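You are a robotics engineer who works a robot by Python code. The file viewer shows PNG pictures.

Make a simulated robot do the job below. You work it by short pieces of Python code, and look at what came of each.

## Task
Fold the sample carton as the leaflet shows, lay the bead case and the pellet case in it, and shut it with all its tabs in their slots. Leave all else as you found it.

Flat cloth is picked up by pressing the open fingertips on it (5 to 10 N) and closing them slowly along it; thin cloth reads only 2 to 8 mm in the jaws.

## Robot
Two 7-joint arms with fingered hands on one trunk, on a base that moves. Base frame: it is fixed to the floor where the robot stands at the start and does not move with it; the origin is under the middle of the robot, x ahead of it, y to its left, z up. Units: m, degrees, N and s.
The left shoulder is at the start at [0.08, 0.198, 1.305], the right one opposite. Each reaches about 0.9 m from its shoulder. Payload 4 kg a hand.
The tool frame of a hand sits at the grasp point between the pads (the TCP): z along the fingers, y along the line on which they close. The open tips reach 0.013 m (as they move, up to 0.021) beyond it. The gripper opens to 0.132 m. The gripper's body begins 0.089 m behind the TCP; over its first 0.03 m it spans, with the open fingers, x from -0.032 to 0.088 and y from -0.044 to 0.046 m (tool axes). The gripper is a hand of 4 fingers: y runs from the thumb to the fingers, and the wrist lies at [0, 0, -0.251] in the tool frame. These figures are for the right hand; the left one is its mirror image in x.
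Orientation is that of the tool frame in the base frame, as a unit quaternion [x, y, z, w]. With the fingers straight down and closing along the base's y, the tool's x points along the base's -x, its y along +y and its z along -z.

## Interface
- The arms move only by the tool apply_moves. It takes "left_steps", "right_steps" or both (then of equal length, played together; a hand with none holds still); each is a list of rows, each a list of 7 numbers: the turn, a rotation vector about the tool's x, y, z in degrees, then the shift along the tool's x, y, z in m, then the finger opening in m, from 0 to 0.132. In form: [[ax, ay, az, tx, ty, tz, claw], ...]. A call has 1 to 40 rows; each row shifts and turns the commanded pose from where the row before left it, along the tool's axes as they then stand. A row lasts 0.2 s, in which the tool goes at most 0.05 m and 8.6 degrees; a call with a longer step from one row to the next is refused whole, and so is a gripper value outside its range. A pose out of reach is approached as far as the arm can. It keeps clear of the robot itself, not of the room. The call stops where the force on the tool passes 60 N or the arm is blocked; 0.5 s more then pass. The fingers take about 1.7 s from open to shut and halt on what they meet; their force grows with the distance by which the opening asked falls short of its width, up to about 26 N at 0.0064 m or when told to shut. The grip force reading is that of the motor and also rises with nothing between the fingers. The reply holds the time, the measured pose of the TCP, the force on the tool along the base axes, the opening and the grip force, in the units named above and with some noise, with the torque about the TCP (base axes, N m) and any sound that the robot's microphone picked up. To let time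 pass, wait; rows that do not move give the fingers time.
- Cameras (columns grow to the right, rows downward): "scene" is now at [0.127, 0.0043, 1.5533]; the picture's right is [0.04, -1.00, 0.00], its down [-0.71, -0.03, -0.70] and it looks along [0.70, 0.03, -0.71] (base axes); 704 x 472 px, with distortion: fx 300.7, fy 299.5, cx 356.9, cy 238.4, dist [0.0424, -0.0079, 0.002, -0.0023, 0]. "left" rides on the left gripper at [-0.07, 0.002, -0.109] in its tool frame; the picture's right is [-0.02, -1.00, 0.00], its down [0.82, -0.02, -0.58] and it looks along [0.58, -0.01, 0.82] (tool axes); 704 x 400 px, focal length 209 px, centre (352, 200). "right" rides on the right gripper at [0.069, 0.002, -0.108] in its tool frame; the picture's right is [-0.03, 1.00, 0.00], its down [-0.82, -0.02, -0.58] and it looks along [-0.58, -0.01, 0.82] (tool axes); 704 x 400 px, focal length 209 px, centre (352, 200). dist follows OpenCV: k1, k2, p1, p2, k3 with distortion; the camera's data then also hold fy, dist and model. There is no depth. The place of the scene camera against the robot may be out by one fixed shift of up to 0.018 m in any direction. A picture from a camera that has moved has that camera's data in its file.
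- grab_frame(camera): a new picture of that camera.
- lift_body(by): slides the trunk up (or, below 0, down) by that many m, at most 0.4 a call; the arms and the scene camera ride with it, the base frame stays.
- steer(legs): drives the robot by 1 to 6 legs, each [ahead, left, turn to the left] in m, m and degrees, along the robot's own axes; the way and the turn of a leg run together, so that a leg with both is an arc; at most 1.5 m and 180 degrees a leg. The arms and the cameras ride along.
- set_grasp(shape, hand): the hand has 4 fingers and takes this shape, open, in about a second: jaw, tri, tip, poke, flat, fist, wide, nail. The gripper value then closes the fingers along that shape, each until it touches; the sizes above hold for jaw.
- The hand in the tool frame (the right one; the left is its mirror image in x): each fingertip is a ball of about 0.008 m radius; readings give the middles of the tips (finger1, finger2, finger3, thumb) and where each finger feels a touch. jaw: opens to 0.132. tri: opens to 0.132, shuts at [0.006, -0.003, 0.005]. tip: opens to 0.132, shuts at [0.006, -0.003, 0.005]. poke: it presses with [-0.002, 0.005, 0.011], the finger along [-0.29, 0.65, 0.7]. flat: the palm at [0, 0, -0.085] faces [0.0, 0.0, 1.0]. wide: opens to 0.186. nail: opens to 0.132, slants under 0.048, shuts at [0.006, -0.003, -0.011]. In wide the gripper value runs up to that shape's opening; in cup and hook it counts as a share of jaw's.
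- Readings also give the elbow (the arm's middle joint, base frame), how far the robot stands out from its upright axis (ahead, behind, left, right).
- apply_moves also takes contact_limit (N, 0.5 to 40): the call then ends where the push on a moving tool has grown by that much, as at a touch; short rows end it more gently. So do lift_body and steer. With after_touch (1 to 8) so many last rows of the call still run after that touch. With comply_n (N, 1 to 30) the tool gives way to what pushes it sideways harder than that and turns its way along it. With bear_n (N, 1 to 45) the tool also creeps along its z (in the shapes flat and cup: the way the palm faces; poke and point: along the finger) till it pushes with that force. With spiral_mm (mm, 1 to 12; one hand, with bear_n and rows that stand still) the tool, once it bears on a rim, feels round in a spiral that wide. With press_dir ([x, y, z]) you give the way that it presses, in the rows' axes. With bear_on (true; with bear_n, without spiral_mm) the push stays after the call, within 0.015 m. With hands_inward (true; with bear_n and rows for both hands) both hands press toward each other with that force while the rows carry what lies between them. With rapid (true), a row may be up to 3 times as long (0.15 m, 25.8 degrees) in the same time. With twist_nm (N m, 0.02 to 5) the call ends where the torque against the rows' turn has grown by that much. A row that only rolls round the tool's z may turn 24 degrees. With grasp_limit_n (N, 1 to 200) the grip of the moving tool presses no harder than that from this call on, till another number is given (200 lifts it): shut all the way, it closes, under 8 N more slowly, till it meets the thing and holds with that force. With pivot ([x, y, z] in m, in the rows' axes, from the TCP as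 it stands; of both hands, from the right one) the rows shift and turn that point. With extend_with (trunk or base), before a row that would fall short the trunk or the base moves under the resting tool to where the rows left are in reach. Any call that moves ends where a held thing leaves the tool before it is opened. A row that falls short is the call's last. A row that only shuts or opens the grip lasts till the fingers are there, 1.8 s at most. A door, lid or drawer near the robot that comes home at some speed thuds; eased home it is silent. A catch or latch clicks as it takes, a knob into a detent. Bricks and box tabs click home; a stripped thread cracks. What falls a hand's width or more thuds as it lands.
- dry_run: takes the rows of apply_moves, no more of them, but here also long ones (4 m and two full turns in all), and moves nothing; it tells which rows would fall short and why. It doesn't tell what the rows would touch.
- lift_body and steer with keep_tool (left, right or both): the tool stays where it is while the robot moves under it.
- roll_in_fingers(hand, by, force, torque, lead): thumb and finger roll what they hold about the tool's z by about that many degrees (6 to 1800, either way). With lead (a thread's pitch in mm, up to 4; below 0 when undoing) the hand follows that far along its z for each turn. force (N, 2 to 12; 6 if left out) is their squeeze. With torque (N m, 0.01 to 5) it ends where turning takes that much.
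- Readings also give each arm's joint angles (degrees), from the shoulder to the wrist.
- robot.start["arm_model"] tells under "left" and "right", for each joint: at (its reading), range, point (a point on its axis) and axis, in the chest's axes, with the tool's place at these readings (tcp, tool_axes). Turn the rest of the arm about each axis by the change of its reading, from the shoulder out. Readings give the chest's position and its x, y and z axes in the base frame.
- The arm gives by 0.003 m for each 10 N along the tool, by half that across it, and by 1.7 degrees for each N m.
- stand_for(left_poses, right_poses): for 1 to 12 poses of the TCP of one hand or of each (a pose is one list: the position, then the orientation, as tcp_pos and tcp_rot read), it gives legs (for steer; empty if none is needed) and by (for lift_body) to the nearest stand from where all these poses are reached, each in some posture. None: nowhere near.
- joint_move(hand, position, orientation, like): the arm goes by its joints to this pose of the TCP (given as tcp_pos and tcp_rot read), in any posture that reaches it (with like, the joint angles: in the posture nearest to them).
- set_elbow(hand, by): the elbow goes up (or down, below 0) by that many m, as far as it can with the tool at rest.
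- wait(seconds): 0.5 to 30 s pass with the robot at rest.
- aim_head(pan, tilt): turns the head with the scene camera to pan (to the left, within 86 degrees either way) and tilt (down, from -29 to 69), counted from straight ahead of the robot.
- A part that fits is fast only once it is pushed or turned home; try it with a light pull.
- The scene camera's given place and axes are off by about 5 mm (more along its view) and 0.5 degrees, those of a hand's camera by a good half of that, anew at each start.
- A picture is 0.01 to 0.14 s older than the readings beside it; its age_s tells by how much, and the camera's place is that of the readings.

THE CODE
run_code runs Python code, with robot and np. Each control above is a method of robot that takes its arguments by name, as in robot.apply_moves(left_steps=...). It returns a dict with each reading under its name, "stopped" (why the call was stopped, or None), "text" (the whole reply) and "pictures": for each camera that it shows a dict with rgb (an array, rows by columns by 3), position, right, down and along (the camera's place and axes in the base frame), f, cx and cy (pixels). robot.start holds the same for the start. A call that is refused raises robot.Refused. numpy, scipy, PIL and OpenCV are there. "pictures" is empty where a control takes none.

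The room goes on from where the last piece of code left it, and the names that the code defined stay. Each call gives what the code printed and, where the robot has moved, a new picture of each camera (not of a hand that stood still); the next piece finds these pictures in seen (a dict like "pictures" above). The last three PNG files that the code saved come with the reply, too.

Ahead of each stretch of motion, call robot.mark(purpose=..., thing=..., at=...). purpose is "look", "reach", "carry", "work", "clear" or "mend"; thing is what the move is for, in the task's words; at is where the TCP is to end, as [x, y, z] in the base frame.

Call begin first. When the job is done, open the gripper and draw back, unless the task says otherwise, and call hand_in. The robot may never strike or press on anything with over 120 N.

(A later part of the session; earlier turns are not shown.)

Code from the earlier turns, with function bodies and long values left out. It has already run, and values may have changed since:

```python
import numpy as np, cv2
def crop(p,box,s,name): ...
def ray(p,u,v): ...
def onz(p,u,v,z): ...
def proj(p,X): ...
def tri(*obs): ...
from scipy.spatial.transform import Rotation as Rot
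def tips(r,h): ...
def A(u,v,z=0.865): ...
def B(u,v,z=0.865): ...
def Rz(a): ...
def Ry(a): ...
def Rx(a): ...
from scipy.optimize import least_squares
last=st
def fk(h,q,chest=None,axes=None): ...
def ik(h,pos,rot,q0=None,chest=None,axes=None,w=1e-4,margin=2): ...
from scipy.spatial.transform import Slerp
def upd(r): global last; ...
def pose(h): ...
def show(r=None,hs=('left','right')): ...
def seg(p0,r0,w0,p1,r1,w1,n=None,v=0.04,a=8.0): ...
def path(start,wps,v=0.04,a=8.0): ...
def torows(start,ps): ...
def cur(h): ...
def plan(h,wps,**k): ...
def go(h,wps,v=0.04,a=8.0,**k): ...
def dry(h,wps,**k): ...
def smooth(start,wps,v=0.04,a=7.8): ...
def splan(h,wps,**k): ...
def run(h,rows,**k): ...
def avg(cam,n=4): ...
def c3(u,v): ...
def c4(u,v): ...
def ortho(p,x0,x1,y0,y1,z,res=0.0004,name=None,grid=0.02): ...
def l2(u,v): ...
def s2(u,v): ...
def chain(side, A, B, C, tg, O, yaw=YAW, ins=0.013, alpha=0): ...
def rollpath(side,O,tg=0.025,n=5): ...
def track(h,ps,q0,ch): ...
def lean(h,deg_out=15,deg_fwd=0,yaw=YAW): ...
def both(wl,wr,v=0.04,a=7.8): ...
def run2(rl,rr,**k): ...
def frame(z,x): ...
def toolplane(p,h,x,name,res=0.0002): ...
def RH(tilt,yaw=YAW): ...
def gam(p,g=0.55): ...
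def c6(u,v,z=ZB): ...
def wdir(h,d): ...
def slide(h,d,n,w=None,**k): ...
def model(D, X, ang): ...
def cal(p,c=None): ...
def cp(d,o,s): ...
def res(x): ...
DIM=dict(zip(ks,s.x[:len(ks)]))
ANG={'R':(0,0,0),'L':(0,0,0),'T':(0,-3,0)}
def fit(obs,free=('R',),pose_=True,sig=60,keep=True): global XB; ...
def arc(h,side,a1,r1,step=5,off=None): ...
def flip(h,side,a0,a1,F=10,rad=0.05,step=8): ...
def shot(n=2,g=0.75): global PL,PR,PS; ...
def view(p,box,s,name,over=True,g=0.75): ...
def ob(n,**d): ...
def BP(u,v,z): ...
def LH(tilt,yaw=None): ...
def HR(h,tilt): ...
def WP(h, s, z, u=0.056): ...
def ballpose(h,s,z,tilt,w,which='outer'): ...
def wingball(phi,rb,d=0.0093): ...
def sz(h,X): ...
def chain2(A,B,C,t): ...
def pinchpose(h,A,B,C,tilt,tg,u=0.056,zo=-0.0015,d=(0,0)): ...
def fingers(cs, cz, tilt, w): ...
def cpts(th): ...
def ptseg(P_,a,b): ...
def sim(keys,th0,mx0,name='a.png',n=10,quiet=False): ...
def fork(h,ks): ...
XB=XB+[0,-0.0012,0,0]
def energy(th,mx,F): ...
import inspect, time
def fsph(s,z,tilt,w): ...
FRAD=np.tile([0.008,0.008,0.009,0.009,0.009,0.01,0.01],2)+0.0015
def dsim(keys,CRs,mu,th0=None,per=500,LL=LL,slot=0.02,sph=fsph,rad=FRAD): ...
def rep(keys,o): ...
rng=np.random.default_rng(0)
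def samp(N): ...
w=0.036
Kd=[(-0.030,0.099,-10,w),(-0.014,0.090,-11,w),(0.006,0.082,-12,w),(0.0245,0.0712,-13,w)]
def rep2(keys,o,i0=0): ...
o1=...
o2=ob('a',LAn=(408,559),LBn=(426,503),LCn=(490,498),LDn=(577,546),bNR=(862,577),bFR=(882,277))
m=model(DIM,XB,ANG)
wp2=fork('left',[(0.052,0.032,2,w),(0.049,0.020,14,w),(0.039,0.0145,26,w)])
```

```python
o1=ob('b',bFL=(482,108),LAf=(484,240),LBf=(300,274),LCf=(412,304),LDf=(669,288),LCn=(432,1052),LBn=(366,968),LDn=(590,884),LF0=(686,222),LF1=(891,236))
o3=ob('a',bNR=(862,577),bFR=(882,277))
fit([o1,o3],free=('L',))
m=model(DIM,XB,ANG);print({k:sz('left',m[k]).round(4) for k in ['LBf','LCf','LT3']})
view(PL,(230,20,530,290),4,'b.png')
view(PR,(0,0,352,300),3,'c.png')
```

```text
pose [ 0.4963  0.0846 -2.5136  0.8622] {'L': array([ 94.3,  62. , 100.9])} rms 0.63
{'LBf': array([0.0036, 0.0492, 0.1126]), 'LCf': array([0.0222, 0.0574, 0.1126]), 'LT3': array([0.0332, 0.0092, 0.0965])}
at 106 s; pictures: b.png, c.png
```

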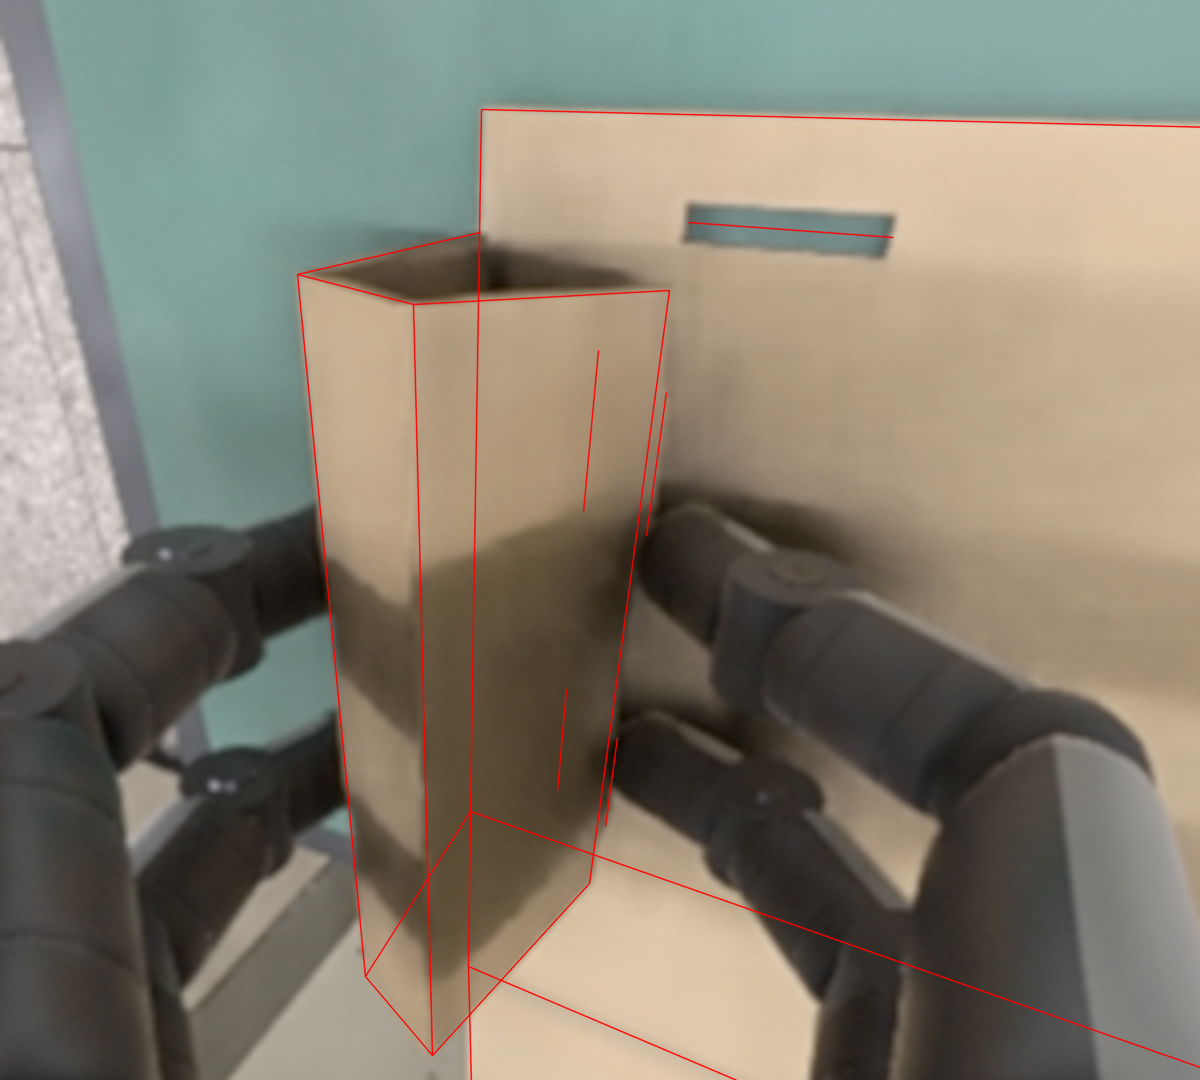

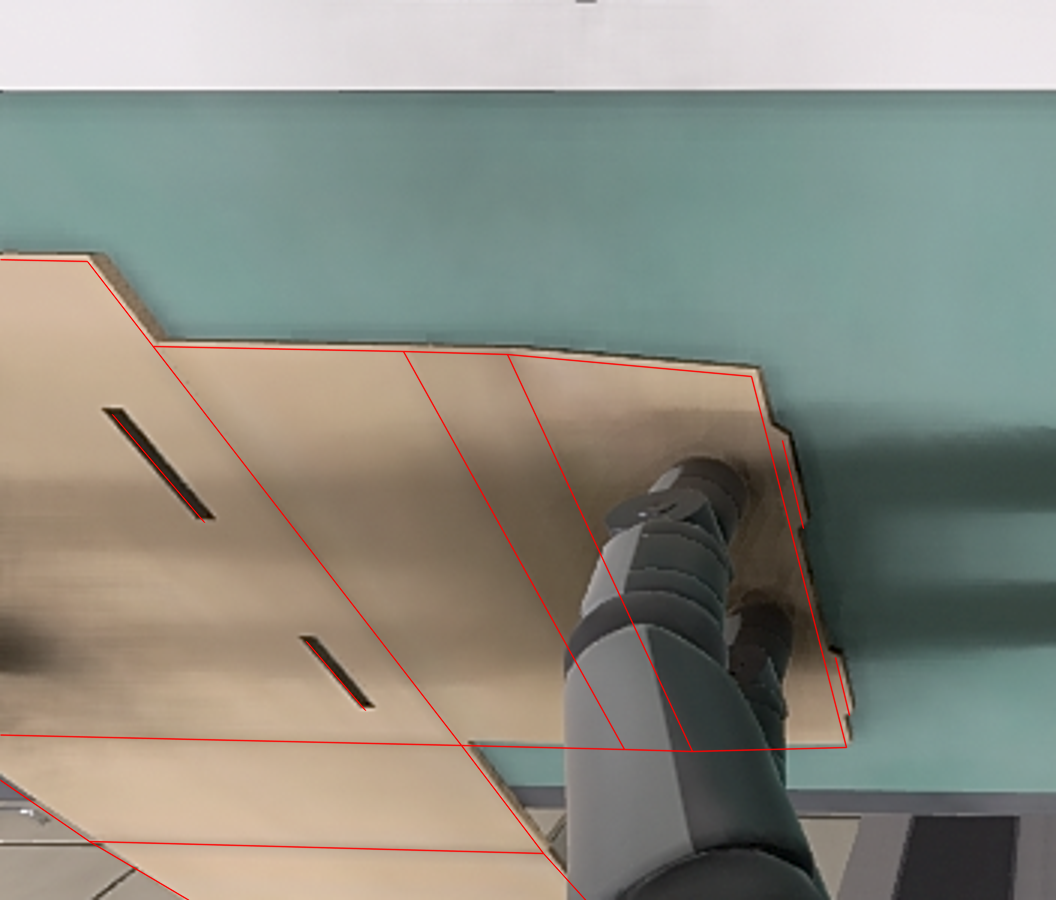

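```python
def dsim2(Ps,rest,kk,fr,mu,per=400,rad=FRAD,slot=0.02,state=None,LL=LL,ninner=None):
    # Ps: list of functions s->spheres for each leg
    N=len(kk);r0=np.radians(rest)*np.ones((N,3))
    if state is None: th=r0.copy();hf=np.zeros((N,3))
    else: th,hf=[x.copy() for x in state]
    v=np.zeros((N,3));ft=np.zeros((N,len(rad),3));ff=np.zeros((N,3));K=2500.;out=[];Pp=Ps[0](0);Cp=None;m_=mu[:,None,None]
    for leg in Ps:
        G_=np.array([leg(s) for s in np.linspace(0,1,11)])
        for s in np.linspace(0,1,per+1)[1:]:
            j=min(int(s*10),9);P=G_[j]+(G_[j+1]-G_[j])*(s*10-j);dP=P-Pp;Pp=P
            a=np.cumsum(th,1);D=np.stack([-np.cos(a),np.sin(a)],-1);C=np.concatenate([np.zeros((N,1,2)),np.cumsum(D*LL[:,None],1)],1)
            dC=np.zeros_like(C) if Cp is None else C-Cp;Cp=C
            rel=P[None,:,None]-C[:,None,:3];t=np.clip((rel*D[:,None]).sum(-1),0,LL);Q=C[:,None,:3]+t[...,None]*D[:,None]
            d=Q-P[None,:,None];L=np.sqrt((d*d).sum(-1))+1e-9;n=d/L[...,None];fn=K*np.maximum(rad[None,:,None]-L,0)
            tg=np.stack([-n[...,1],n[...,0]],-1);f_=(t/LL)[...,None];dQ=dC[:,None,:3]*(1-f_)+dC[:,None,1:]*f_
            ft=np.clip(ft+K*((dP[None,:,None]-dQ)*tg).sum(-1),-m_*fn,m_*fn)
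            Fc=fn[...,None]*n+ft[...,None]*tg
            gn=K*np.maximum(0.0008-C[:,1:,1],0);ins=(np.abs(C[:,3,0]-slot)<0.0015);gn[:,2]=np.where(ins,K*np.maximum(-0.0015-C[:,3,1],0),gn[:,2])
            ff=np.clip(ff-K*dC[:,1:,0],-0.4*gn,0.4*gn);G=np.stack([ff,gn],-1)
            Fs=Fc.sum(1)+G;Ms=(Q[...,1]*Fc[...,0]-Q[...,0]*Fc[...,1]).sum(1)+C[:,1:,1]*G[...,0]-C[:,1:,0]*G[...,1]
            Fs=np.cumsum(Fs[:,::-1],1)[:,::-1];Ms=np.cumsum(Ms[:,::-1],1)[:,::-1]
            tau=Ms-(C[:,:3,1]*Fs[...,0]-C[:,:3,0]*Fs[...,1])
            hf=np.clip(hf+3*v,0,fr);tau-=kk*(th-r0)+hf
            v=v*0.92+tau/np.array([90,60,30.]);th=th+v
        out.append(dict(th=np.degrees(th),tip=C[:,3].copy(),F=Fc.sum(2),t=((P[None]-C[:,None,2])*D[:,None,2]).sum(-1),state=(th.copy(),hf.copy())))
    return out
def legs2(keys,sel): return [(lambda s,a=np.array(k0),b=np.array(k1):fsph(*(a*(1-s)+b*s))[sel]) for k0,k1 in zip(keys,keys[1:])]
sel=[0,7];RB=np.array([0.009,0.009])
Kh=Kd+[(0.039,0.0605,-13,w),(0.0473,0.0465,-8,w),(0.053,0.0325,2,w),(0.050,0.020,14,w),(0.0418,0.0125,27,w)]
OBS={2:([85.6,41.4,64.1],2.6),4:([109.7,58.9,69.9],3.2),7:([94.3,62,100.9],1.5)}
def cost(X):
    o=dsim2(legs2(Kh,sel),[44,21.5,57],X[:,:3],X[:,3:6],X[:,6],rad=RB)
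    return sum(((o[i]['th']-a)**2).sum(1)/4+(np.linalg.norm(o[i]['F'].sum(1),axis=1)-f)**2/0.4 for i,(a,f) in OBS.items()),o
lo=np.array([0.005,0.01,0.01,0,0,0,0.05]);hi=np.array([0.1,0.2,0.2,0.05,0.06,0.06,0.6]);X=rng.uniform(lo,hi,(600,7))
t0=time.time()
for it in range(4):
    c,o=cost(X);b=np.argsort(c)[:40];XB_=X[b];print(it,c[b[[0,10,39]]].round(1),time.time()-t0)
    if it<3: X=np.clip(np.vstack([XB_,rng.multivariate_normal(XB_.mean(0),np.cov(XB_.T)*1.3,400)]),lo,hi)
for i in b[:8]: print(c[i].round(1),X[i].round(3),[o[j]['th'][i].round(0).tolist() for j in OBS])
POST=X[b[:20]]
```

```text
0 [ 37.1  79.7 118.1] 7.734119653701782
1 [18.9 37.1 56.8] 13.563899755477905
2 [10.4 18.9 26.8] 19.573458671569824
3 [ 9.2 13.1 16.7] 25.761512279510498
9.2 [0.033 0.106 0.042 0.002 0.026 0.038 0.414] [[83.0, 40.0, 64.0], [106.0, 57.0, 69.0], [97.0, 62.0, 100.0]]
10.4 [0.022 0.127 0.075 0.    0.002 0.026 0.303] [[82.0, 41.0, 63.0], [107.0, 58.0, 69.0], [97.0, 60.0, 101.0]]
11.1 [0.028 0.113 0.057 0.005 0.028 0.036 0.394] [[83.0, 39.0, 65.0], [107.0, 56.0, 70.0], [97.0, 61.0, 101.0]]
11.3 [0.028 0.127 0.055 0.004 0.022 0.041 0.382] [[82.0, 41.0, 63.0], [106.0, 57.0, 69.0], [97.0, 62.0, 100.0]]
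11.8 [0.033 0.118 0.055 0.003 0.022 0.039 0.38 ] [[82.0, 41.0, 63.0], [106.0, 57.0, 69.0], [97.0, 61.0, 101.0]]
12.0 [0.016 0.094 0.024 0.008 0.033 0.041 0.422] [[85.0, 39.0, 63.0], [108.0, 58.0, 68.0], [99.0, 63.0, 99.0]]
12.2 [0.041 0.096 0.049 0.    0.025 0.034 0.384] [[82.0, 40.0, 64.0], [106.0, 58.0, 68.0], [97.0, 60.0, 102.0]]
12.6 [0.049 0.113 0.075 0.    0.03  0.038 0.374] [[83.0, 40.0, 64.0], [106.0, 58.0, 67.0], [97.0, 60.0, 101.0]]
at 106 s; pictures: none, as the robot has not moved
```

```python
def ftool(w):
    F=fingers(0,0,0,w);P=[]
    for sg,f in zip((1,-1),F):     # outer (+y), inner (-y)
        pts=[f[0],(f[0]+f[1])/2,f[1],f[1]*2/3+f[2]/3,f[1]/3+f[2]*2/3,f[2],(f[2]+f[3])/2]
        for x in(1,-1): P+=[[0.018*x,-p[0],0.005-p[1]] for p in pts]
    return np.array(P)   # left hand: 0 near outer, 7 far outer, 14 near inner, 21 far inner
def ft_h(h,w): return ftool(w)*([1,1,1] if h=='left' else [-1,1,1])
def szv(h,X): return np.array([sz(h,x) for x in X])
def tripose(h,Is,Iz,Rs,Rz_,Os,w,uc=0.056,r0=None):
    T=ft_h(h,w)[[14,7,0]];r0=HR(h,30) if r0 is None else r0
    def f(x):
        q=szv(h,x[:3]+(r0*Rot.from_rotvec(x[3:])).apply(T));return np.r_[(np.r_[q[0,:2],q[1,:2],q[2,0],(q[0,2]+q[1,2])/2]-[Is,Iz,Rs,Rz_,Os,uc])*1e3,x[3:]*0.05]
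    s=least_squares(f,np.r_[WP(h,0.015,0.03),0,0,0],x_scale=[.01]*3+[.3]*3)
    if s.cost>0.1: print('bad',Is,Iz,Rs,Rz_,s.fun.round(1))
    return s.x[:3],r0*Rot.from_rotvec(s.x[3:]),w
def legs3(h,poses,sel=slice(None)):
    L=[]
    for a,b in zip(poses,poses[1:]):
        sl=Slerp([0,1],Rot.concatenate([a[1],b[1]]))
        L.append(lambda s,a=a,b=b,sl=sl:szv(h,a[0]*(1-s)+b[0]*s+sl(s).apply(ft_h(h,a[2]*(1-s)+b[2]*s)[sel]))[:,:2])
    return L
def rep3(o,names,iI=14,iR=7,iO=0):
    f=lambda x:'%3.0f..%3.0f'%(x.min(),x.max())
    for n,d in zip(names,o):
        Fn=np.linalg.norm(d['F'],axis=2);oth=np.delete(Fn,[iI,iR,iO],1).max(1)
        print(n,'A',f(d['th'][:,0]),'B',f(d['th'][:,1]),'C',f(d['th'][:,2]),'t',f(d['t'][:,iI]*1e3),'tip',f(d['tip'][:,0]*1e3),f(d['tip'][:,1]*1e3),'FI',f(Fn[:,iI]),'FR',f(Fn[:,iR]),'FO',f(Fn[:,iO]),'oth',f(oth))
XP=POST[:10];o0=dsim2(legs2(Kh,sel),[44,21.5,57],XP[:,:3],XP[:,3:6],XP[:,6],rad=RB);st=o0[-1]['state']
print(szv('left',tips(last,'left')).round(4), szv('left',cur('left')[0]+cur('left')[1].apply(ftool(w)[[7,0,14,21]])).round(4))
KT=[(0.0405,0.015,-0.003,0.052,-0.003),(0.039,0.016,0.005,0.063,-0.003),(0.037,0.016,0.013,0.065,-0.004),(0.036,0.014,0.013,0.0585,-0.006),(0.029,0.013,0.012,0.058,-0.009),(0.029,0.012,0.012,0.055,-0.009)]
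PP=[fork('left',[Kh[-1]])[0]]
for k in KT: PP.append(tripose('left',*k,w,r0=PP[-1][1]))
for p in PP: print(p[0].round(3),'wrist',(p[0]+p[1].apply([0,0,-0.251])).round(3),szv('left',p[0]+p[1].apply(ftool(w)[[7,0,14,21]])).round(3).tolist())
RAD4=np.tile(FRAD[:7],4)-0.0005
o=dsim2(legs3('left',PP),[44,21.5,57],XP[:,:3],XP[:,3:6],XP[:,6],rad=RAD4,state=st);rep3(o,KT)
print(robot.dry_run(left_steps=splan('left',PP[1:],v=0.01,a=5))['text'])
```

```text
[[-0.0048  0.0361  0.0726]
 [-0.0034  0.0368  0.0375]
 [ 0.0424  0.0133  0.0371]
 [ 0.0425  0.0114  0.0734]] [[-0.0042  0.0357  0.0728]
 [-0.0041  0.0358  0.0368]
 [ 0.0426  0.0129  0.0369]
 [ 0.0424  0.0128  0.0729]]
[0.558 0.219 0.89 ] wrist [0.553 0.105 1.114] [[-0.005, 0.036, 0.074], [-0.005, 0.036, 0.038], [0.042, 0.012, 0.038], [0.042, 0.012, 0.074]]
[0.557 0.219 0.899] wrist [0.496 0.084 1.102] [[-0.003, 0.052, 0.07], [-0.003, 0.042, 0.035], [0.04, 0.015, 0.042], [0.04, 0.025, 0.077]]
[0.556 0.216 0.904] wrist [0.422 0.084 1.072] [[0.005, 0.063, 0.069], [-0.003, 0.046, 0.038], [0.039, 0.016, 0.043], [0.047, 0.033, 0.074]]
[0.555 0.213 0.905] wrist [0.383 0.122 1.063] [[0.013, 0.065, 0.072], [-0.004, 0.048, 0.046], [0.037, 0.016, 0.04], [0.054, 0.033, 0.066]]
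[0.555 0.215 0.901] wrist [0.387 0.156 1.079] [[0.013, 0.059, 0.075], [-0.006, 0.042, 0.05], [0.036, 0.014, 0.037], [0.055, 0.031, 0.062]]
[0.555 0.218 0.9  ] wrist [0.396 0.136 1.076] [[0.012, 0.058, 0.077], [-0.009, 0.045, 0.05], [0.029, 0.013, 0.035], [0.05, 0.026, 0.062]]
[0.555 0.218 0.899] wrist [0.404 0.136 1.081] [[0.012, 0.055, 0.078], [-0.009, 0.044, 0.051], [0.029, 0.012, 0.034], [0.05, 0.023, 0.061]]
(0.0405, 0.015, -0.003, 0.052, -0.003) A  97.. 98 B  52.. 58 C 104..109 t  44.. 46 tip  33.. 34   8.. 10 FI   1..  2 FR   0..  0 FO   1..  2 oth   0..  0
(0.039, 0.016, 0.005, 0.063, -0.003) A  97.. 97 B  50.. 58 C 106..113 t  43.. 46 tip  31.. 32   8.. 11 FI   1..  3 FR   0..  0 FO   1..  2 oth   0..  0
(0.037, 0.016, 0.013, 0.065, -0.004) A  96.. 96 B  50.. 58 C 108..115 t  43.. 46 tip  29.. 30   9.. 11 FI   1..  2 FR   0..  0 FO   0..  2 oth   0..  0
(0.036, 0.014, 0.013, 0.0585, -0.006) A  97..101 B  51.. 61 C 108..118 t  42.. 43 tip  28.. 28   6..  8 FI   2..  2 FR   3..  6 FO   0..  0 oth   0..  0
(0.029, 0.013, 0.012, 0.058, -0.009) A  95..102 B  51.. 68 C 110..127 t  41.. 43 tip  20.. 20   5..  8 FI   2..  3 FR   2..  5 FO   0..  0 oth   0..  0
(0.029, 0.012, 0.012, 0.055, -0.009) A  96..105 B  51.. 72 C 108..128 t  40.. 42 tip  19.. 20   4..  7 FI   2..  2 FR   6.. 12 FO   0..  0 oth   0..  0
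every row is in reach
left fingertips at the last pose, as now bent (base frame): [[0.581, 0.23, 0.916], [0.555, 0.252, 0.905], [0.537, 0.215, 0.873], [0.564, 0.192, 0.883]]
at 106 s; pictures: scene
```

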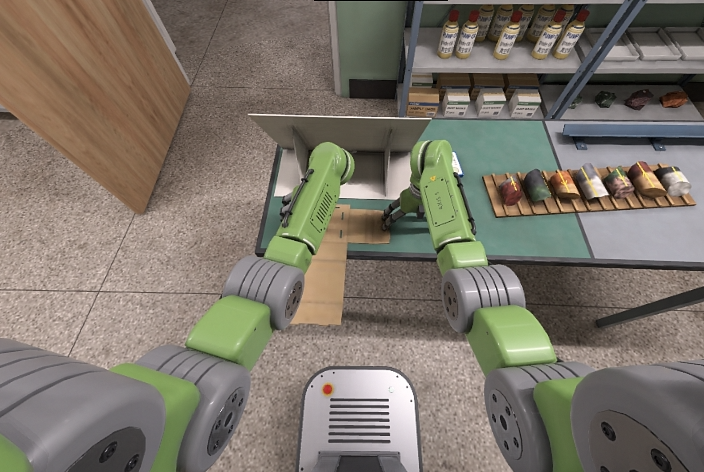

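```python
def trial(KT,XP=XP,st=st,pr=True):
    PP=[fork('left',[Kh[-1]])[0]]
    for k in KT: PP.append(tripose('left',*k,w,r0=PP[-1][1]))
    if pr:
        for p in PP: print(p[0].round(3),'wrist',(p[0]+p[1].apply([0,0,-0.251])).round(3),szv('left',p[0]+p[1].apply(ftool(w)[[7,0,14,21]])).round(3).tolist())
    o=dsim2(legs3('left',PP),[44,21.5,57],XP[:,:3],XP[:,3:6],XP[:,6],rad=RAD4,state=st);rep3(o,KT);return PP
KT=[(0.041,0.014,-0.002,0.052,-0.003),(0.040,0.015,0.008,0.063,-0.002),(0.039,0.015,0.018,0.067,-0.002),(0.038,0.014,0.022,0.066,-0.003),(0.037,0.013,0.022,0.059,-0.005),(0.034,0.013,0.020,0.057,-0.007),(0.029,0.013,0.016,0.057,-0.009),(0.029,0.012,0.016,0.055,-0.009)]
PP=trial(KT)
print(robot.dry_run(left_steps=splan('left',PP[1:],v=0.01,a=5))['text'])
```

```text
bad 0.038 0.014 0.022 0.066 [-0.5  0.  -0.6 -0.   1.   0.   0.  -0.   0. ]
bad 0.037 0.013 0.022 0.059 [-0.9 -0.  -1.2  0.   2.1  0.   0.   0.   0. ]
bad 0.034 0.013 0.02 0.057 [-0.8 -0.  -1.   0.   1.8  0.   0.   0.   0. ]
[0.558 0.219 0.89 ] wrist [0.553 0.105 1.114] [[-0.005, 0.036, 0.074], [-0.005, 0.036, 0.038], [0.042, 0.012, 0.038], [0.042, 0.012, 0.074]]
[0.557 0.218 0.898] wrist [0.481 0.088 1.099] [[-0.002, 0.052, 0.069], [-0.003, 0.041, 0.035], [0.041, 0.014, 0.043], [0.042, 0.025, 0.077]]
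[0.555 0.214 0.904] wrist [0.41  0.089 1.066] [[0.008, 0.063, 0.069], [-0.002, 0.045, 0.039], [0.04, 0.015, 0.043], [0.05, 0.033, 0.073]]
[0.554 0.211 0.905] wrist [0.353 0.153 1.044] [[0.018, 0.067, 0.071], [-0.002, 0.046, 0.049], [0.039, 0.015, 0.041], [0.059, 0.036, 0.063]]
[0.554 0.211 0.904] wrist [0.34  0.22  1.036] [[0.021, 0.066, 0.072], [-0.002, 0.043, 0.058], [0.038, 0.014, 0.04], [0.061, 0.037, 0.054]]
[0.554 0.212 0.901] wrist [0.366 0.22  1.067] [[0.021, 0.059, 0.076], [-0.003, 0.039, 0.058], [0.036, 0.013, 0.036], [0.06, 0.033, 0.054]]
[0.554 0.214 0.9  ] wrist [0.375 0.222 1.076] [[0.019, 0.057, 0.078], [-0.005, 0.038, 0.059], [0.033, 0.013, 0.034], [0.057, 0.032, 0.053]]
[0.555 0.218 0.9  ] wrist [0.376 0.226 1.077] [[0.016, 0.057, 0.078], [-0.009, 0.038, 0.059], [0.029, 0.013, 0.034], [0.054, 0.032, 0.053]]
[0.555 0.218 0.899] wrist [0.381 0.226 1.079] [[0.016, 0.055, 0.078], [-0.009, 0.037, 0.059], [0.029, 0.012, 0.034], [0.054, 0.03, 0.053]]
(0.041, 0.014, -0.002, 0.052, -0.003) A  97.. 98 B  54.. 58 C 104..108 t  45.. 46 tip  33.. 34   8..  9 FI   1..  2 FR   0..  0 FO   1..  2 oth   0..  0
(0.04, 0.015, 0.008, 0.063, -0.002) A  98.. 98 B  51.. 58 C 105..111 t  43.. 46 tip  32.. 33   8.. 10 FI   1..  2 FR   0..  0 FO   1..  2 oth   0..  0
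(0.039, 0.015, 0.018, 0.067, -0.002) A  98.. 98 B  51.. 58 C 106..113 t  43.. 46 tip  31.. 32   8.. 10 FI   1..  3 FR   0..  0 FO   1..  2 oth   0..  0
(0.038, 0.014, 0.022, 0.066, -0.003) A  99.. 99 B  51.. 58 C 108..115 t  43.. 45 tip  30.. 30   7..  9 FI   2..  2 FR   0..  1 FO   0..  2 oth   0..  0
(0.037, 0.013, 0.022, 0.059, -0.005) A 101..105 B  52.. 62 C 108..118 t  40.. 41 tip  27.. 28   4..  6 FI   2..  2 FR   3..  5 FO   0..  0 oth   0..  0
(0.034, 0.013, 0.02, 0.057, -0.007) A 100..105 B  53.. 67 C 108..121 t  38.. 41 tip  24.. 24   3..  6 FI   2..  3 FR   4..  7 FO   0..  0 oth   0..  1
(0.029, 0.013, 0.016, 0.057, -0.009) A  96..100 B  60.. 72 C 108..120 t  38.. 41 tip  19.. 20   3..  6 FI   1..  2 FR   5..  8 FO   0..  0 oth   0..  4
(0.029, 0.012, 0.016, 0.055, -0.009) A  96..101 B  60.. 78 C 103..120 t  38.. 42 tip  18.. 19   2..  6 FI   1..  2 FR   8.. 12 FO   0..  0 oth   0..  5
every row is in reach
left fingertips at the last pose, as now bent (base frame): [[0.581, 0.226, 0.916], [0.564, 0.251, 0.898], [0.536, 0.215, 0.873], [0.555, 0.188, 0.89]]
at 106 s; pictures: scene
```

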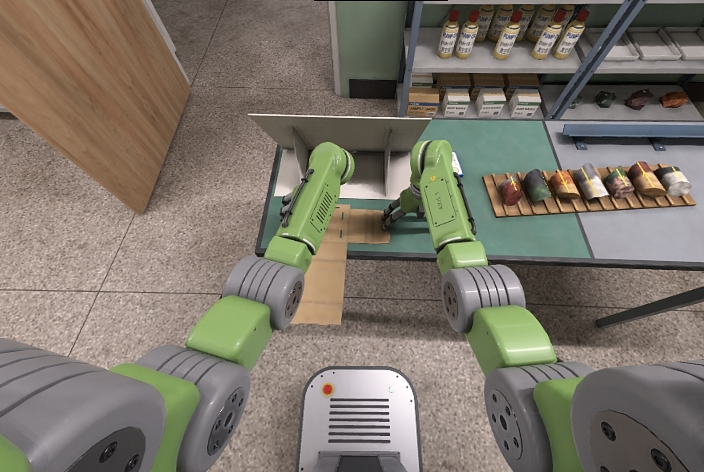

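```python
def trial(KT,XP=XP,st=st,pr=True,uc=0.053):
    PP=[fork('left',[Kh[-1]])[0]]
    for k in KT: PP.append(tripose('left',*k,w,uc=uc,r0=PP[-1][1]))
    if pr:
        for p in PP: print(p[0].round(3),'wrist',(p[0]+p[1].apply([0,0,-0.251])).round(3),szv('left',p[0]+p[1].apply(ftool(w)[[7,0,14,21]])).round(3).tolist())
    o=dsim2(legs3('left',PP),[44,21.5,57],XP[:,:3],XP[:,3:6],XP[:,6],rad=RAD4,state=st);rep3(o,KT);return PP
KT=[(0.042,0.017,0.000,0.052,-0.001),(0.042,0.018,0.010,0.063,-0.001),(0.041,0.018,0.019,0.067,-0.001),(0.040,0.017,0.021,0.060,-0.002),(0.038,0.015,0.019,0.054,-0.004),(0.033,0.014,0.016,0.054,-0.007),(0.029,0.013,0.014,0.054,-0.009)]
PP=trial(KT)
print(robot.dry_run(left_steps=splan('left',PP[1:],v=0.01,a=5))['text'])
```

```text
bad 0.04 0.017 0.021 0.06 [-0.3 -0.  -0.3  0.   0.6  0.   0.  -0.   0. ]
bad 0.038 0.015 0.019 0.054 [-0.3 -0.  -0.3  0.   0.6  0.   0.   0.   0. ]
[0.558 0.219 0.89 ] wrist [0.553 0.105 1.114] [[-0.005, 0.036, 0.074], [-0.005, 0.036, 0.038], [0.042, 0.012, 0.038], [0.042, 0.012, 0.074]]
[0.554 0.217 0.9  ] wrist [0.51  0.077 1.104] [[-0.0, 0.052, 0.069], [-0.001, 0.046, 0.033], [0.042, 0.017, 0.037], [0.043, 0.023, 0.073]]
[0.552 0.212 0.906] wrist [0.413 0.1   1.082] [[0.01, 0.063, 0.068], [-0.001, 0.047, 0.038], [0.042, 0.018, 0.038], [0.053, 0.034, 0.068]]
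[0.551 0.21  0.907] wrist [0.357 0.168 1.06 ] [[0.019, 0.067, 0.07], [-0.001, 0.046, 0.048], [0.041, 0.018, 0.036], [0.061, 0.039, 0.058]]
[0.551 0.21  0.904] wrist [0.373 0.218 1.08 ] [[0.021, 0.06, 0.074], [-0.001, 0.04, 0.054], [0.04, 0.017, 0.032], [0.062, 0.037, 0.052]]
[0.552 0.212 0.9  ] wrist [0.39  0.219 1.091] [[0.019, 0.054, 0.076], [-0.003, 0.036, 0.054], [0.038, 0.015, 0.03], [0.06, 0.033, 0.052]]
[0.552 0.216 0.899] wrist [0.388 0.221 1.089] [[0.016, 0.054, 0.076], [-0.007, 0.036, 0.055], [0.033, 0.014, 0.03], [0.056, 0.032, 0.051]]
[0.552 0.218 0.899] wrist [0.398 0.164 1.09 ] [[0.014, 0.054, 0.076], [-0.009, 0.042, 0.051], [0.029, 0.013, 0.03], [0.052, 0.025, 0.055]]
(0.042, 0.017, 0.0, 0.052, -0.001) A  99..100 B  48.. 57 C 103..111 t  41.. 44 tip  35.. 36   8.. 10 FI   2..  3 FR   0..  1 FO   1..  1 oth   0..  0
(0.042, 0.018, 0.01, 0.063, -0.001) A  99.. 99 B  47.. 56 C 103..112 t  41.. 44 tip  35.. 36   8.. 11 FI   2..  3 FR   0..  0 FO   1..  2 oth   0..  0
(0.041, 0.018, 0.019, 0.067, -0.001) A  99.. 99 B  47.. 57 C 104..113 t  40.. 44 tip  34.. 35   8.. 11 FI   2..  3 FR   0..  0 FO   1..  2 oth   0..  0
(0.04, 0.017, 0.021, 0.06, -0.002) A 101..105 B  47.. 59 C 105..116 t  38.. 39 tip  32.. 32   5..  7 FI   2..  2 FR   3..  4 FO   0..  0 oth   0..  0
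(0.038, 0.015, 0.019, 0.054, -0.004) A 104..111 B  47.. 65 C 105..122 t  35.. 37 tip  28.. 29   1..  4 FI   2..  3 FR   6.. 10 FO   0..  0 oth   0..  0
(0.033, 0.014, 0.016, 0.054, -0.007) A 101..111 B  47.. 72 C 104..128 t  35.. 38 tip  22.. 23   1..  6 FI   2..  2 FR   3.. 11 FO   0..  0 oth   0..  0
(0.029, 0.013, 0.014, 0.054, -0.009) A  98..110 B  47.. 78 C 104..133 t  35.. 40 tip  18.. 19   1..  7 FI   2..  3 FR   3.. 13 FO   0..  0 oth   0..  0
every row is in reach
left fingertips at the last pose, as now bent (base frame): [[0.579, 0.228, 0.915], [0.556, 0.252, 0.903], [0.533, 0.215, 0.874], [0.557, 0.19, 0.885]]
at 106 s; pictures: scene
```

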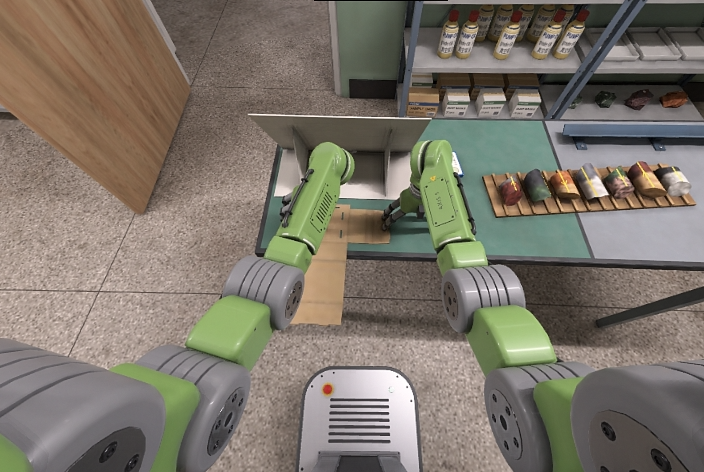

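```python
KT=[(0.042,0.016,0.000,0.052,-0.001),(0.041,0.017,0.010,0.063,-0.001),(0.040,0.017,0.021,0.066,-0.001),(0.040,0.016,0.028,0.061,0.004),(0.040,0.014,0.029,0.054,0.005),(0.035,0.013,0.024,0.054,0.000),(0.030,0.013,0.019,0.054,-0.005),(0.029,0.013,0.015,0.054,-0.008)]
PP=trial(KT)
print(robot.dry_run(left_steps=splan('left',PP[1:],v=0.01,a=5))['text'])
```

```text
[0.558 0.219 0.89 ] wrist [0.553 0.105 1.114] [[-0.005, 0.036, 0.074], [-0.005, 0.036, 0.038], [0.042, 0.012, 0.038], [0.042, 0.012, 0.074]]
[0.554 0.217 0.9  ] wrist [0.503 0.078 1.102] [[0.0, 0.052, 0.068], [-0.001, 0.045, 0.033], [0.042, 0.016, 0.038], [0.043, 0.023, 0.073]]
[0.552 0.212 0.905] wrist [0.415 0.092 1.077] [[0.01, 0.063, 0.068], [-0.001, 0.048, 0.038], [0.041, 0.017, 0.038], [0.052, 0.032, 0.068]]
[0.551 0.21  0.906] wrist [0.35  0.201 1.057] [[0.021, 0.066, 0.071], [-0.001, 0.044, 0.052], [0.04, 0.017, 0.035], [0.062, 0.039, 0.054]]
[0.551 0.205 0.903] wrist [0.383 0.143 1.079] [[0.028, 0.061, 0.074], [0.004, 0.048, 0.051], [0.04, 0.016, 0.032], [0.064, 0.029, 0.055]]
[0.552 0.204 0.899] wrist [0.407 0.13  1.09 ] [[0.029, 0.054, 0.077], [0.005, 0.045, 0.051], [0.04, 0.014, 0.029], [0.064, 0.023, 0.055]]
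[0.552 0.209 0.899] wrist [0.403 0.135 1.087] [[0.024, 0.054, 0.076], [0.0, 0.045, 0.051], [0.035, 0.013, 0.03], [0.059, 0.022, 0.055]]
[0.552 0.214 0.899] wrist [0.403 0.14  1.087] [[0.019, 0.054, 0.076], [-0.005, 0.045, 0.051], [0.03, 0.013, 0.03], [0.054, 0.022, 0.055]]
[0.552 0.217 0.899] wrist [0.402 0.15  1.089] [[0.015, 0.054, 0.076], [-0.008, 0.043, 0.051], [0.029, 0.013, 0.03], [0.052, 0.024, 0.055]]
(0.042, 0.016, 0.0, 0.052, -0.001) A  99..100 B  49.. 57 C 103..110 t  42.. 45 tip  35.. 35   7.. 10 FI   2..  2 FR   0..  1 FO   1..  2 oth   0..  0
(0.041, 0.017, 0.01, 0.063, -0.001) A  99.. 99 B  47.. 57 C 104..113 t  41.. 44 tip  34.. 34   8.. 11 FI   2..  3 FR   0..  0 FO   1..  2 oth   0..  0
(0.04, 0.017, 0.021, 0.066, -0.001) A  99..100 B  48.. 57 C 106..114 t  41.. 43 tip  33.. 33   7.. 10 FI   2..  3 FR   0..  1 FO   0..  3 oth   0..  0
(0.04, 0.016, 0.028, 0.061, 0.004) A 105..108 B  48.. 57 C 107..117 t  37.. 38 tip  31.. 32   4..  5 FI   2..  3 FR   2..  3 FO   0..  2 oth   0..  0
(0.04, 0.014, 0.029, 0.054, 0.005) A 110..116 B  48.. 62 C 106..120 t  34.. 35 tip  28.. 30  -0..  2 FI   2..  3 FR   4..  8 FO   0..  0 oth   0..  0
(0.035, 0.013, 0.024, 0.054, 0.0) A 103..114 B  49.. 73 C 101..126 t  34.. 37 tip  23.. 25  -0..  4 FI   2..  3 FR   2..  9 FO   0..  0 oth   0..  0
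(0.03, 0.013, 0.019, 0.054, -0.005) A  97..112 B  49.. 83 C  97..132 t  35.. 39 tip  18.. 20  -1..  6 FI   1..  2 FR   3..  9 FO   0..  0 oth   0..  0
(0.029, 0.013, 0.015, 0.054, -0.008) A  92..110 B  49.. 88 C  92..132 t  35.. 40 tip  18.. 20  -1..  7 FI   1..  2 FR   4.. 12 FO   0..  0 oth   0..  0
every row is in reach
left fingertips at the last pose, as now bent (base frame): [[0.58, 0.227, 0.915], [0.555, 0.251, 0.904], [0.533, 0.215, 0.874], [0.558, 0.19, 0.884]]
at 106 s; pictures: scene
```

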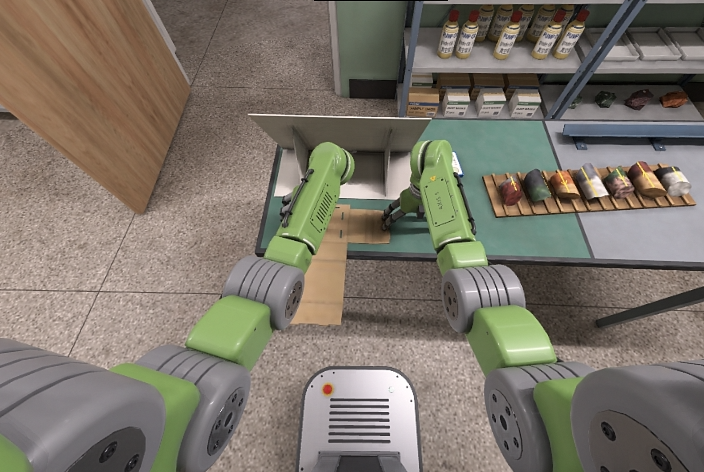

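```python
KT=[(0.042,0.016,0.000,0.052,-0.001),(0.041,0.017,0.010,0.063,0.000),(0.040,0.017,0.021,0.065,0.002),(0.040,0.016,0.029,0.061,0.006),(0.040,0.014,0.031,0.055,0.007)]
PP=trial(KT)
robot.mark(purpose='work',thing='sample carton',at=[float(x) for x in PP[-1][0]])
rows=splan('left',PP[1:],v=0.006,a=4.5);print(len(rows))
run('left',rows,contact_limit=10);show();print(szv('left',tips(last,'left')).round(4))
shot(2);view(PS,(240,170,400,290),8,'a.png',over=False);view(PL,(152,0,552,400),3,'b.png',over=False)
```

```text
[0.558 0.219 0.89 ] wrist [0.553 0.105 1.114] [[-0.005, 0.036, 0.074], [-0.005, 0.036, 0.038], [0.042, 0.012, 0.038], [0.042, 0.012, 0.074]]
[0.554 0.217 0.9  ] wrist [0.503 0.078 1.102] [[0.0, 0.052, 0.068], [-0.001, 0.045, 0.033], [0.042, 0.016, 0.038], [0.043, 0.023, 0.073]]
[0.553 0.212 0.905] wrist [0.427 0.08  1.077] [[0.01, 0.063, 0.068], [0.0, 0.049, 0.037], [0.041, 0.017, 0.038], [0.051, 0.031, 0.069]]
[0.552 0.208 0.906] wrist [0.39  0.106 1.068] [[0.021, 0.065, 0.071], [0.002, 0.051, 0.044], [0.04, 0.017, 0.035], [0.059, 0.031, 0.062]]
[0.552 0.204 0.903] wrist [0.394 0.109 1.075] [[0.029, 0.061, 0.075], [0.006, 0.051, 0.049], [0.04, 0.016, 0.031], [0.063, 0.026, 0.057]]
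[0.552 0.203 0.9  ] wrist [0.407 0.111 1.083] [[0.031, 0.055, 0.077], [0.007, 0.048, 0.051], [0.04, 0.014, 0.029], [0.064, 0.021, 0.055]]
(0.042, 0.016, 0.0, 0.052, -0.001) A  99..100 B  49.. 57 C 103..110 t  42.. 45 tip  35.. 35   7.. 10 FI   2..  2 FR   0..  1 FO   1..  2 oth   0..  0
(0.041, 0.017, 0.01, 0.063, 0.0) A 100..100 B  47.. 57 C 105..114 t  40.. 44 tip  34.. 34   7.. 10 FI   2..  3 FR   0..  0 FO   1..  2 oth   0..  0
(0.04, 0.017, 0.021, 0.065, 0.002) A 102..102 B  46.. 57 C 107..116 t  39.. 42 tip  32.. 33   6..  9 FI   2..  3 FR   0..  0 FO   1..  2 oth   0..  0
(0.04, 0.016, 0.029, 0.061, 0.006) A 106..109 B  47.. 56 C 109..118 t  37.. 38 tip  31.. 32   4..  5 FI   2..  3 FR   1..  2 FO   0..  1 oth   0..  0
(0.04, 0.014, 0.031, 0.055, 0.007) A 111..115 B  49.. 60 C 108..120 t  34.. 35 tip  29.. 30  -0..  2 FI   2..  3 FR   4..  7 FO   0..  0 oth   0..  0
15
t 109.1 stopped None base [0.004, 0.0471, -0.0] chest [0.0054, 0.0456, 1.4044]
left pos [0.5516, 0.2043, 0.9009] x [-0.69  0.7  -0.2 ] z [ 0.58  0.36 -0.73] F [-0.3, -2.4, 3.0] w 0.037 gf 0.1 q [-21.8, -23.0, 48.6, 66.0, 121.0, 79.6, -125.1]
right pos [0.5599, -0.0954, 0.8729] x [ 1. -0.  0.] z [ 0.    0.01 -1.  ] F [-0.8, -0.8, 13.2] w 0.1308 gf 0.1 q [-6.4, 6.5, 43.3, 41.2, 145.0, 110.5, -119.4]
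left_touch: [[-0.017, 0.0219, 0.0104], -, [0.0224, -0.0213, 0.0071], -]
right_still pressing with: 14
right_touch: [[0.0181, 0.0741, 0.012], [-0.018, 0.0738, 0.0115], [-0.0189, -0.0769, 0.0108], [0.0179, -0.0756, 0.0112]]
left joints allow a turn about the tool's z of: [50.0, -300.0]
stops so far: 1
[[0.0293 0.0567 0.0766]
 [0.0055 0.0485 0.051 ]
 [0.0388 0.0157 0.0292]
 [0.0635 0.0229 0.0558]]
at 109 s; pictures: scene, left, a.png, b.png
```

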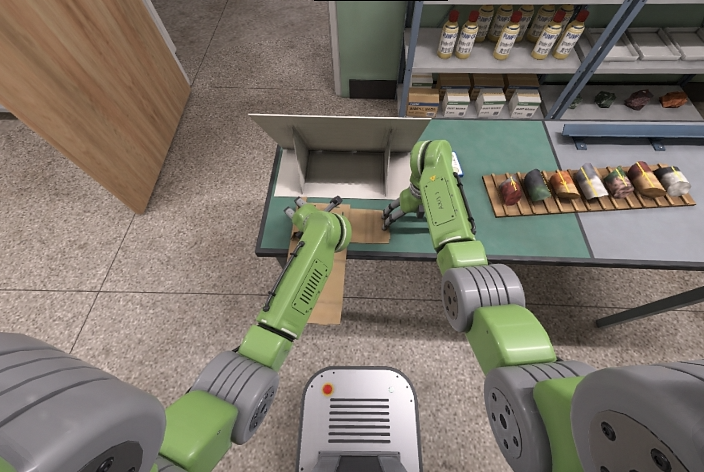

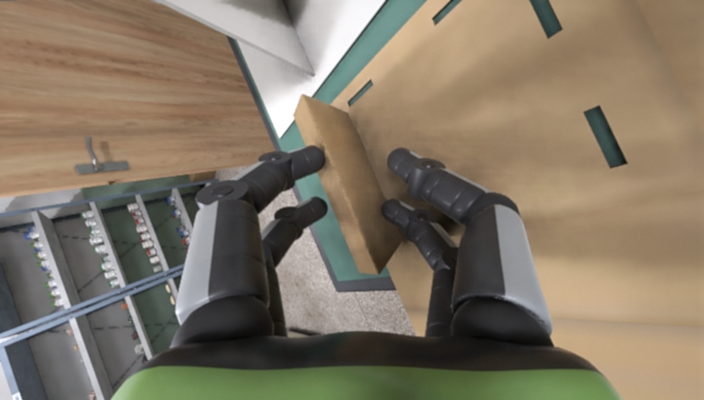

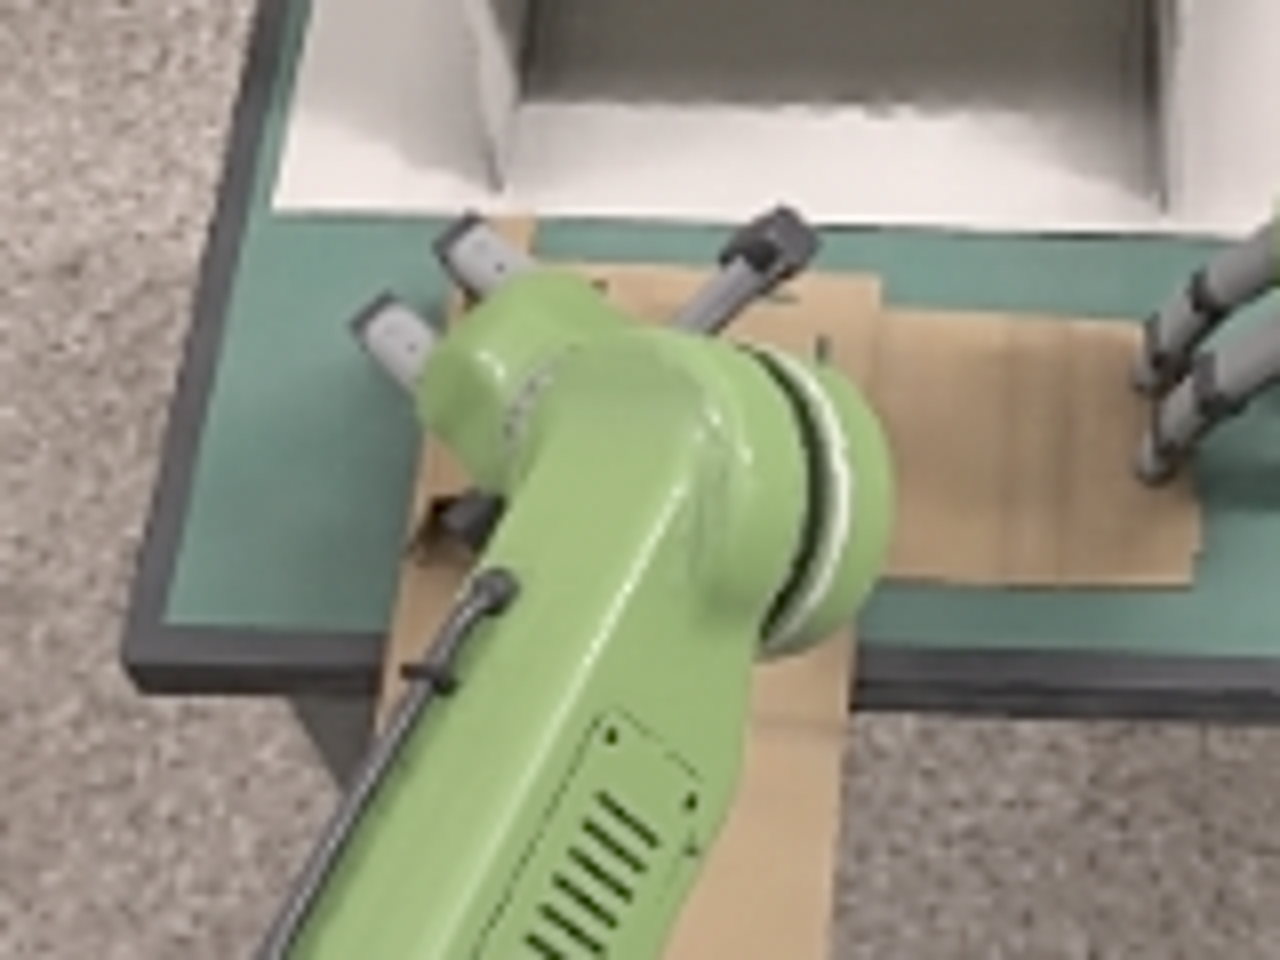

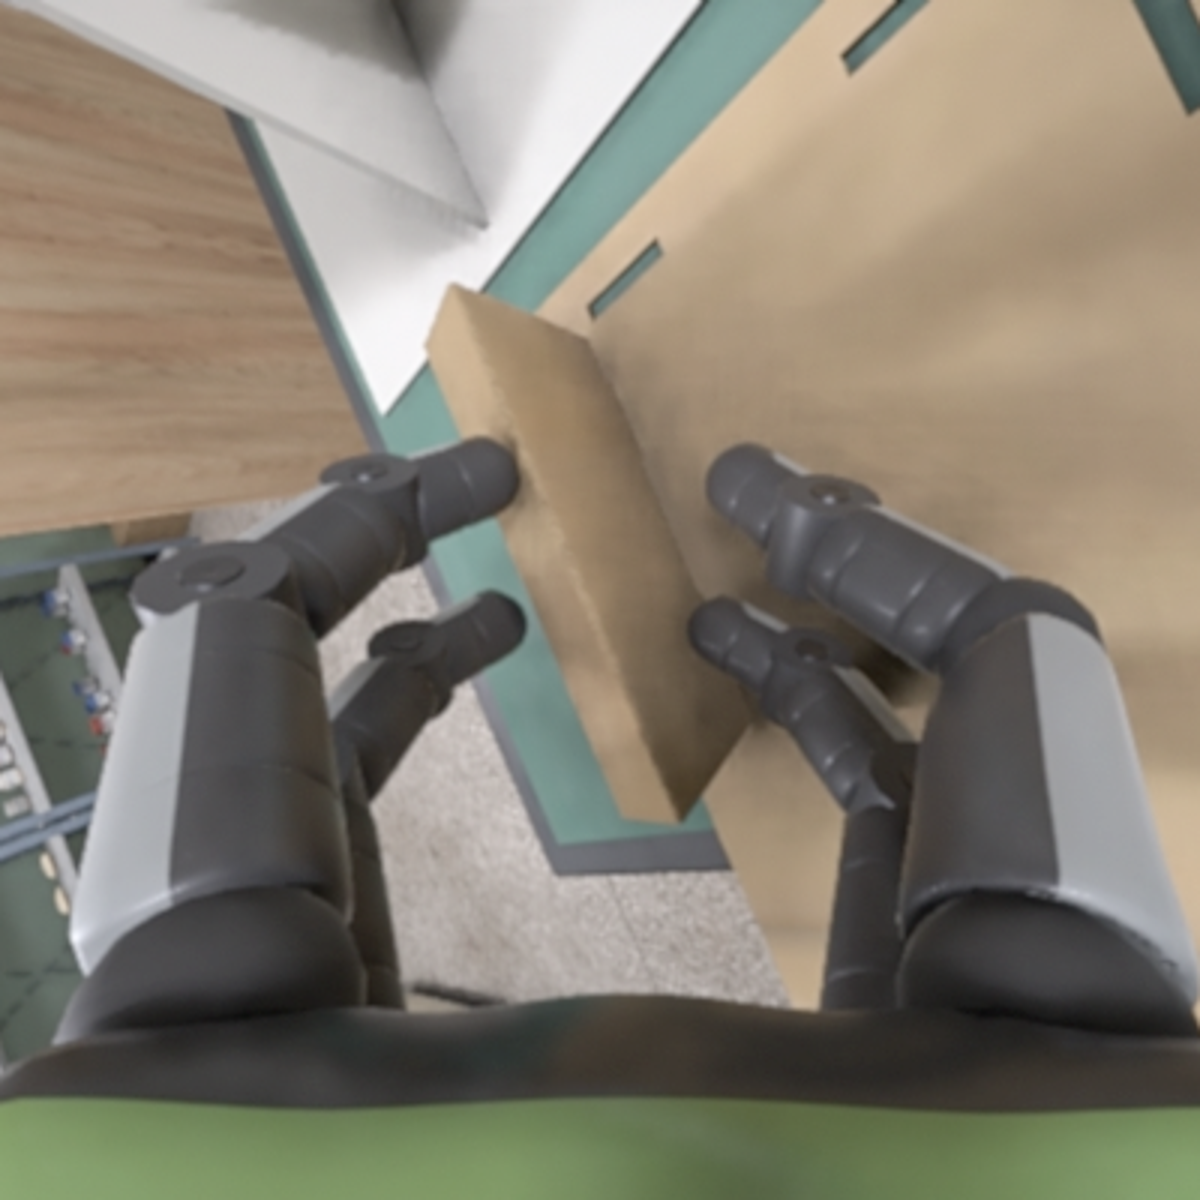

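```python
o1=ob('b',LBf=(427,345),LCf=(452,285),LDf=(587,339),LCn=(683,823),LBn=(622,816),LDn=(752,724),LF0=(591,312),LF1=(659,247),RF1=(847,63))
o3=ob('a',bNR=(862,577),bFR=(882,277),LAn=(408,559),LBn=(430,502))
fit([o1,o3],free=('L',))
m=model(DIM,XB,ANG);print({k:sz('left',m[k]).round(4) for k in ['LBf','LCf','LT3']})
view(PL,(252,60,452,300),5,'b.png');view(PL,(252,60,452,300),5,'c.png',over=False)
```

```text
pose [ 0.4967  0.086  -3.2233  0.8622] {'L': array([112.7,  58.1, 110.9])} rms 0.9
{'LBf': array([0.0188, 0.0456, 0.1126]), 'LCf': array([0.0388, 0.0488, 0.1126]), 'LT3': array([0.0287, 0.0004, 0.0965])}
at 109 s; pictures: b.png, c.png
```

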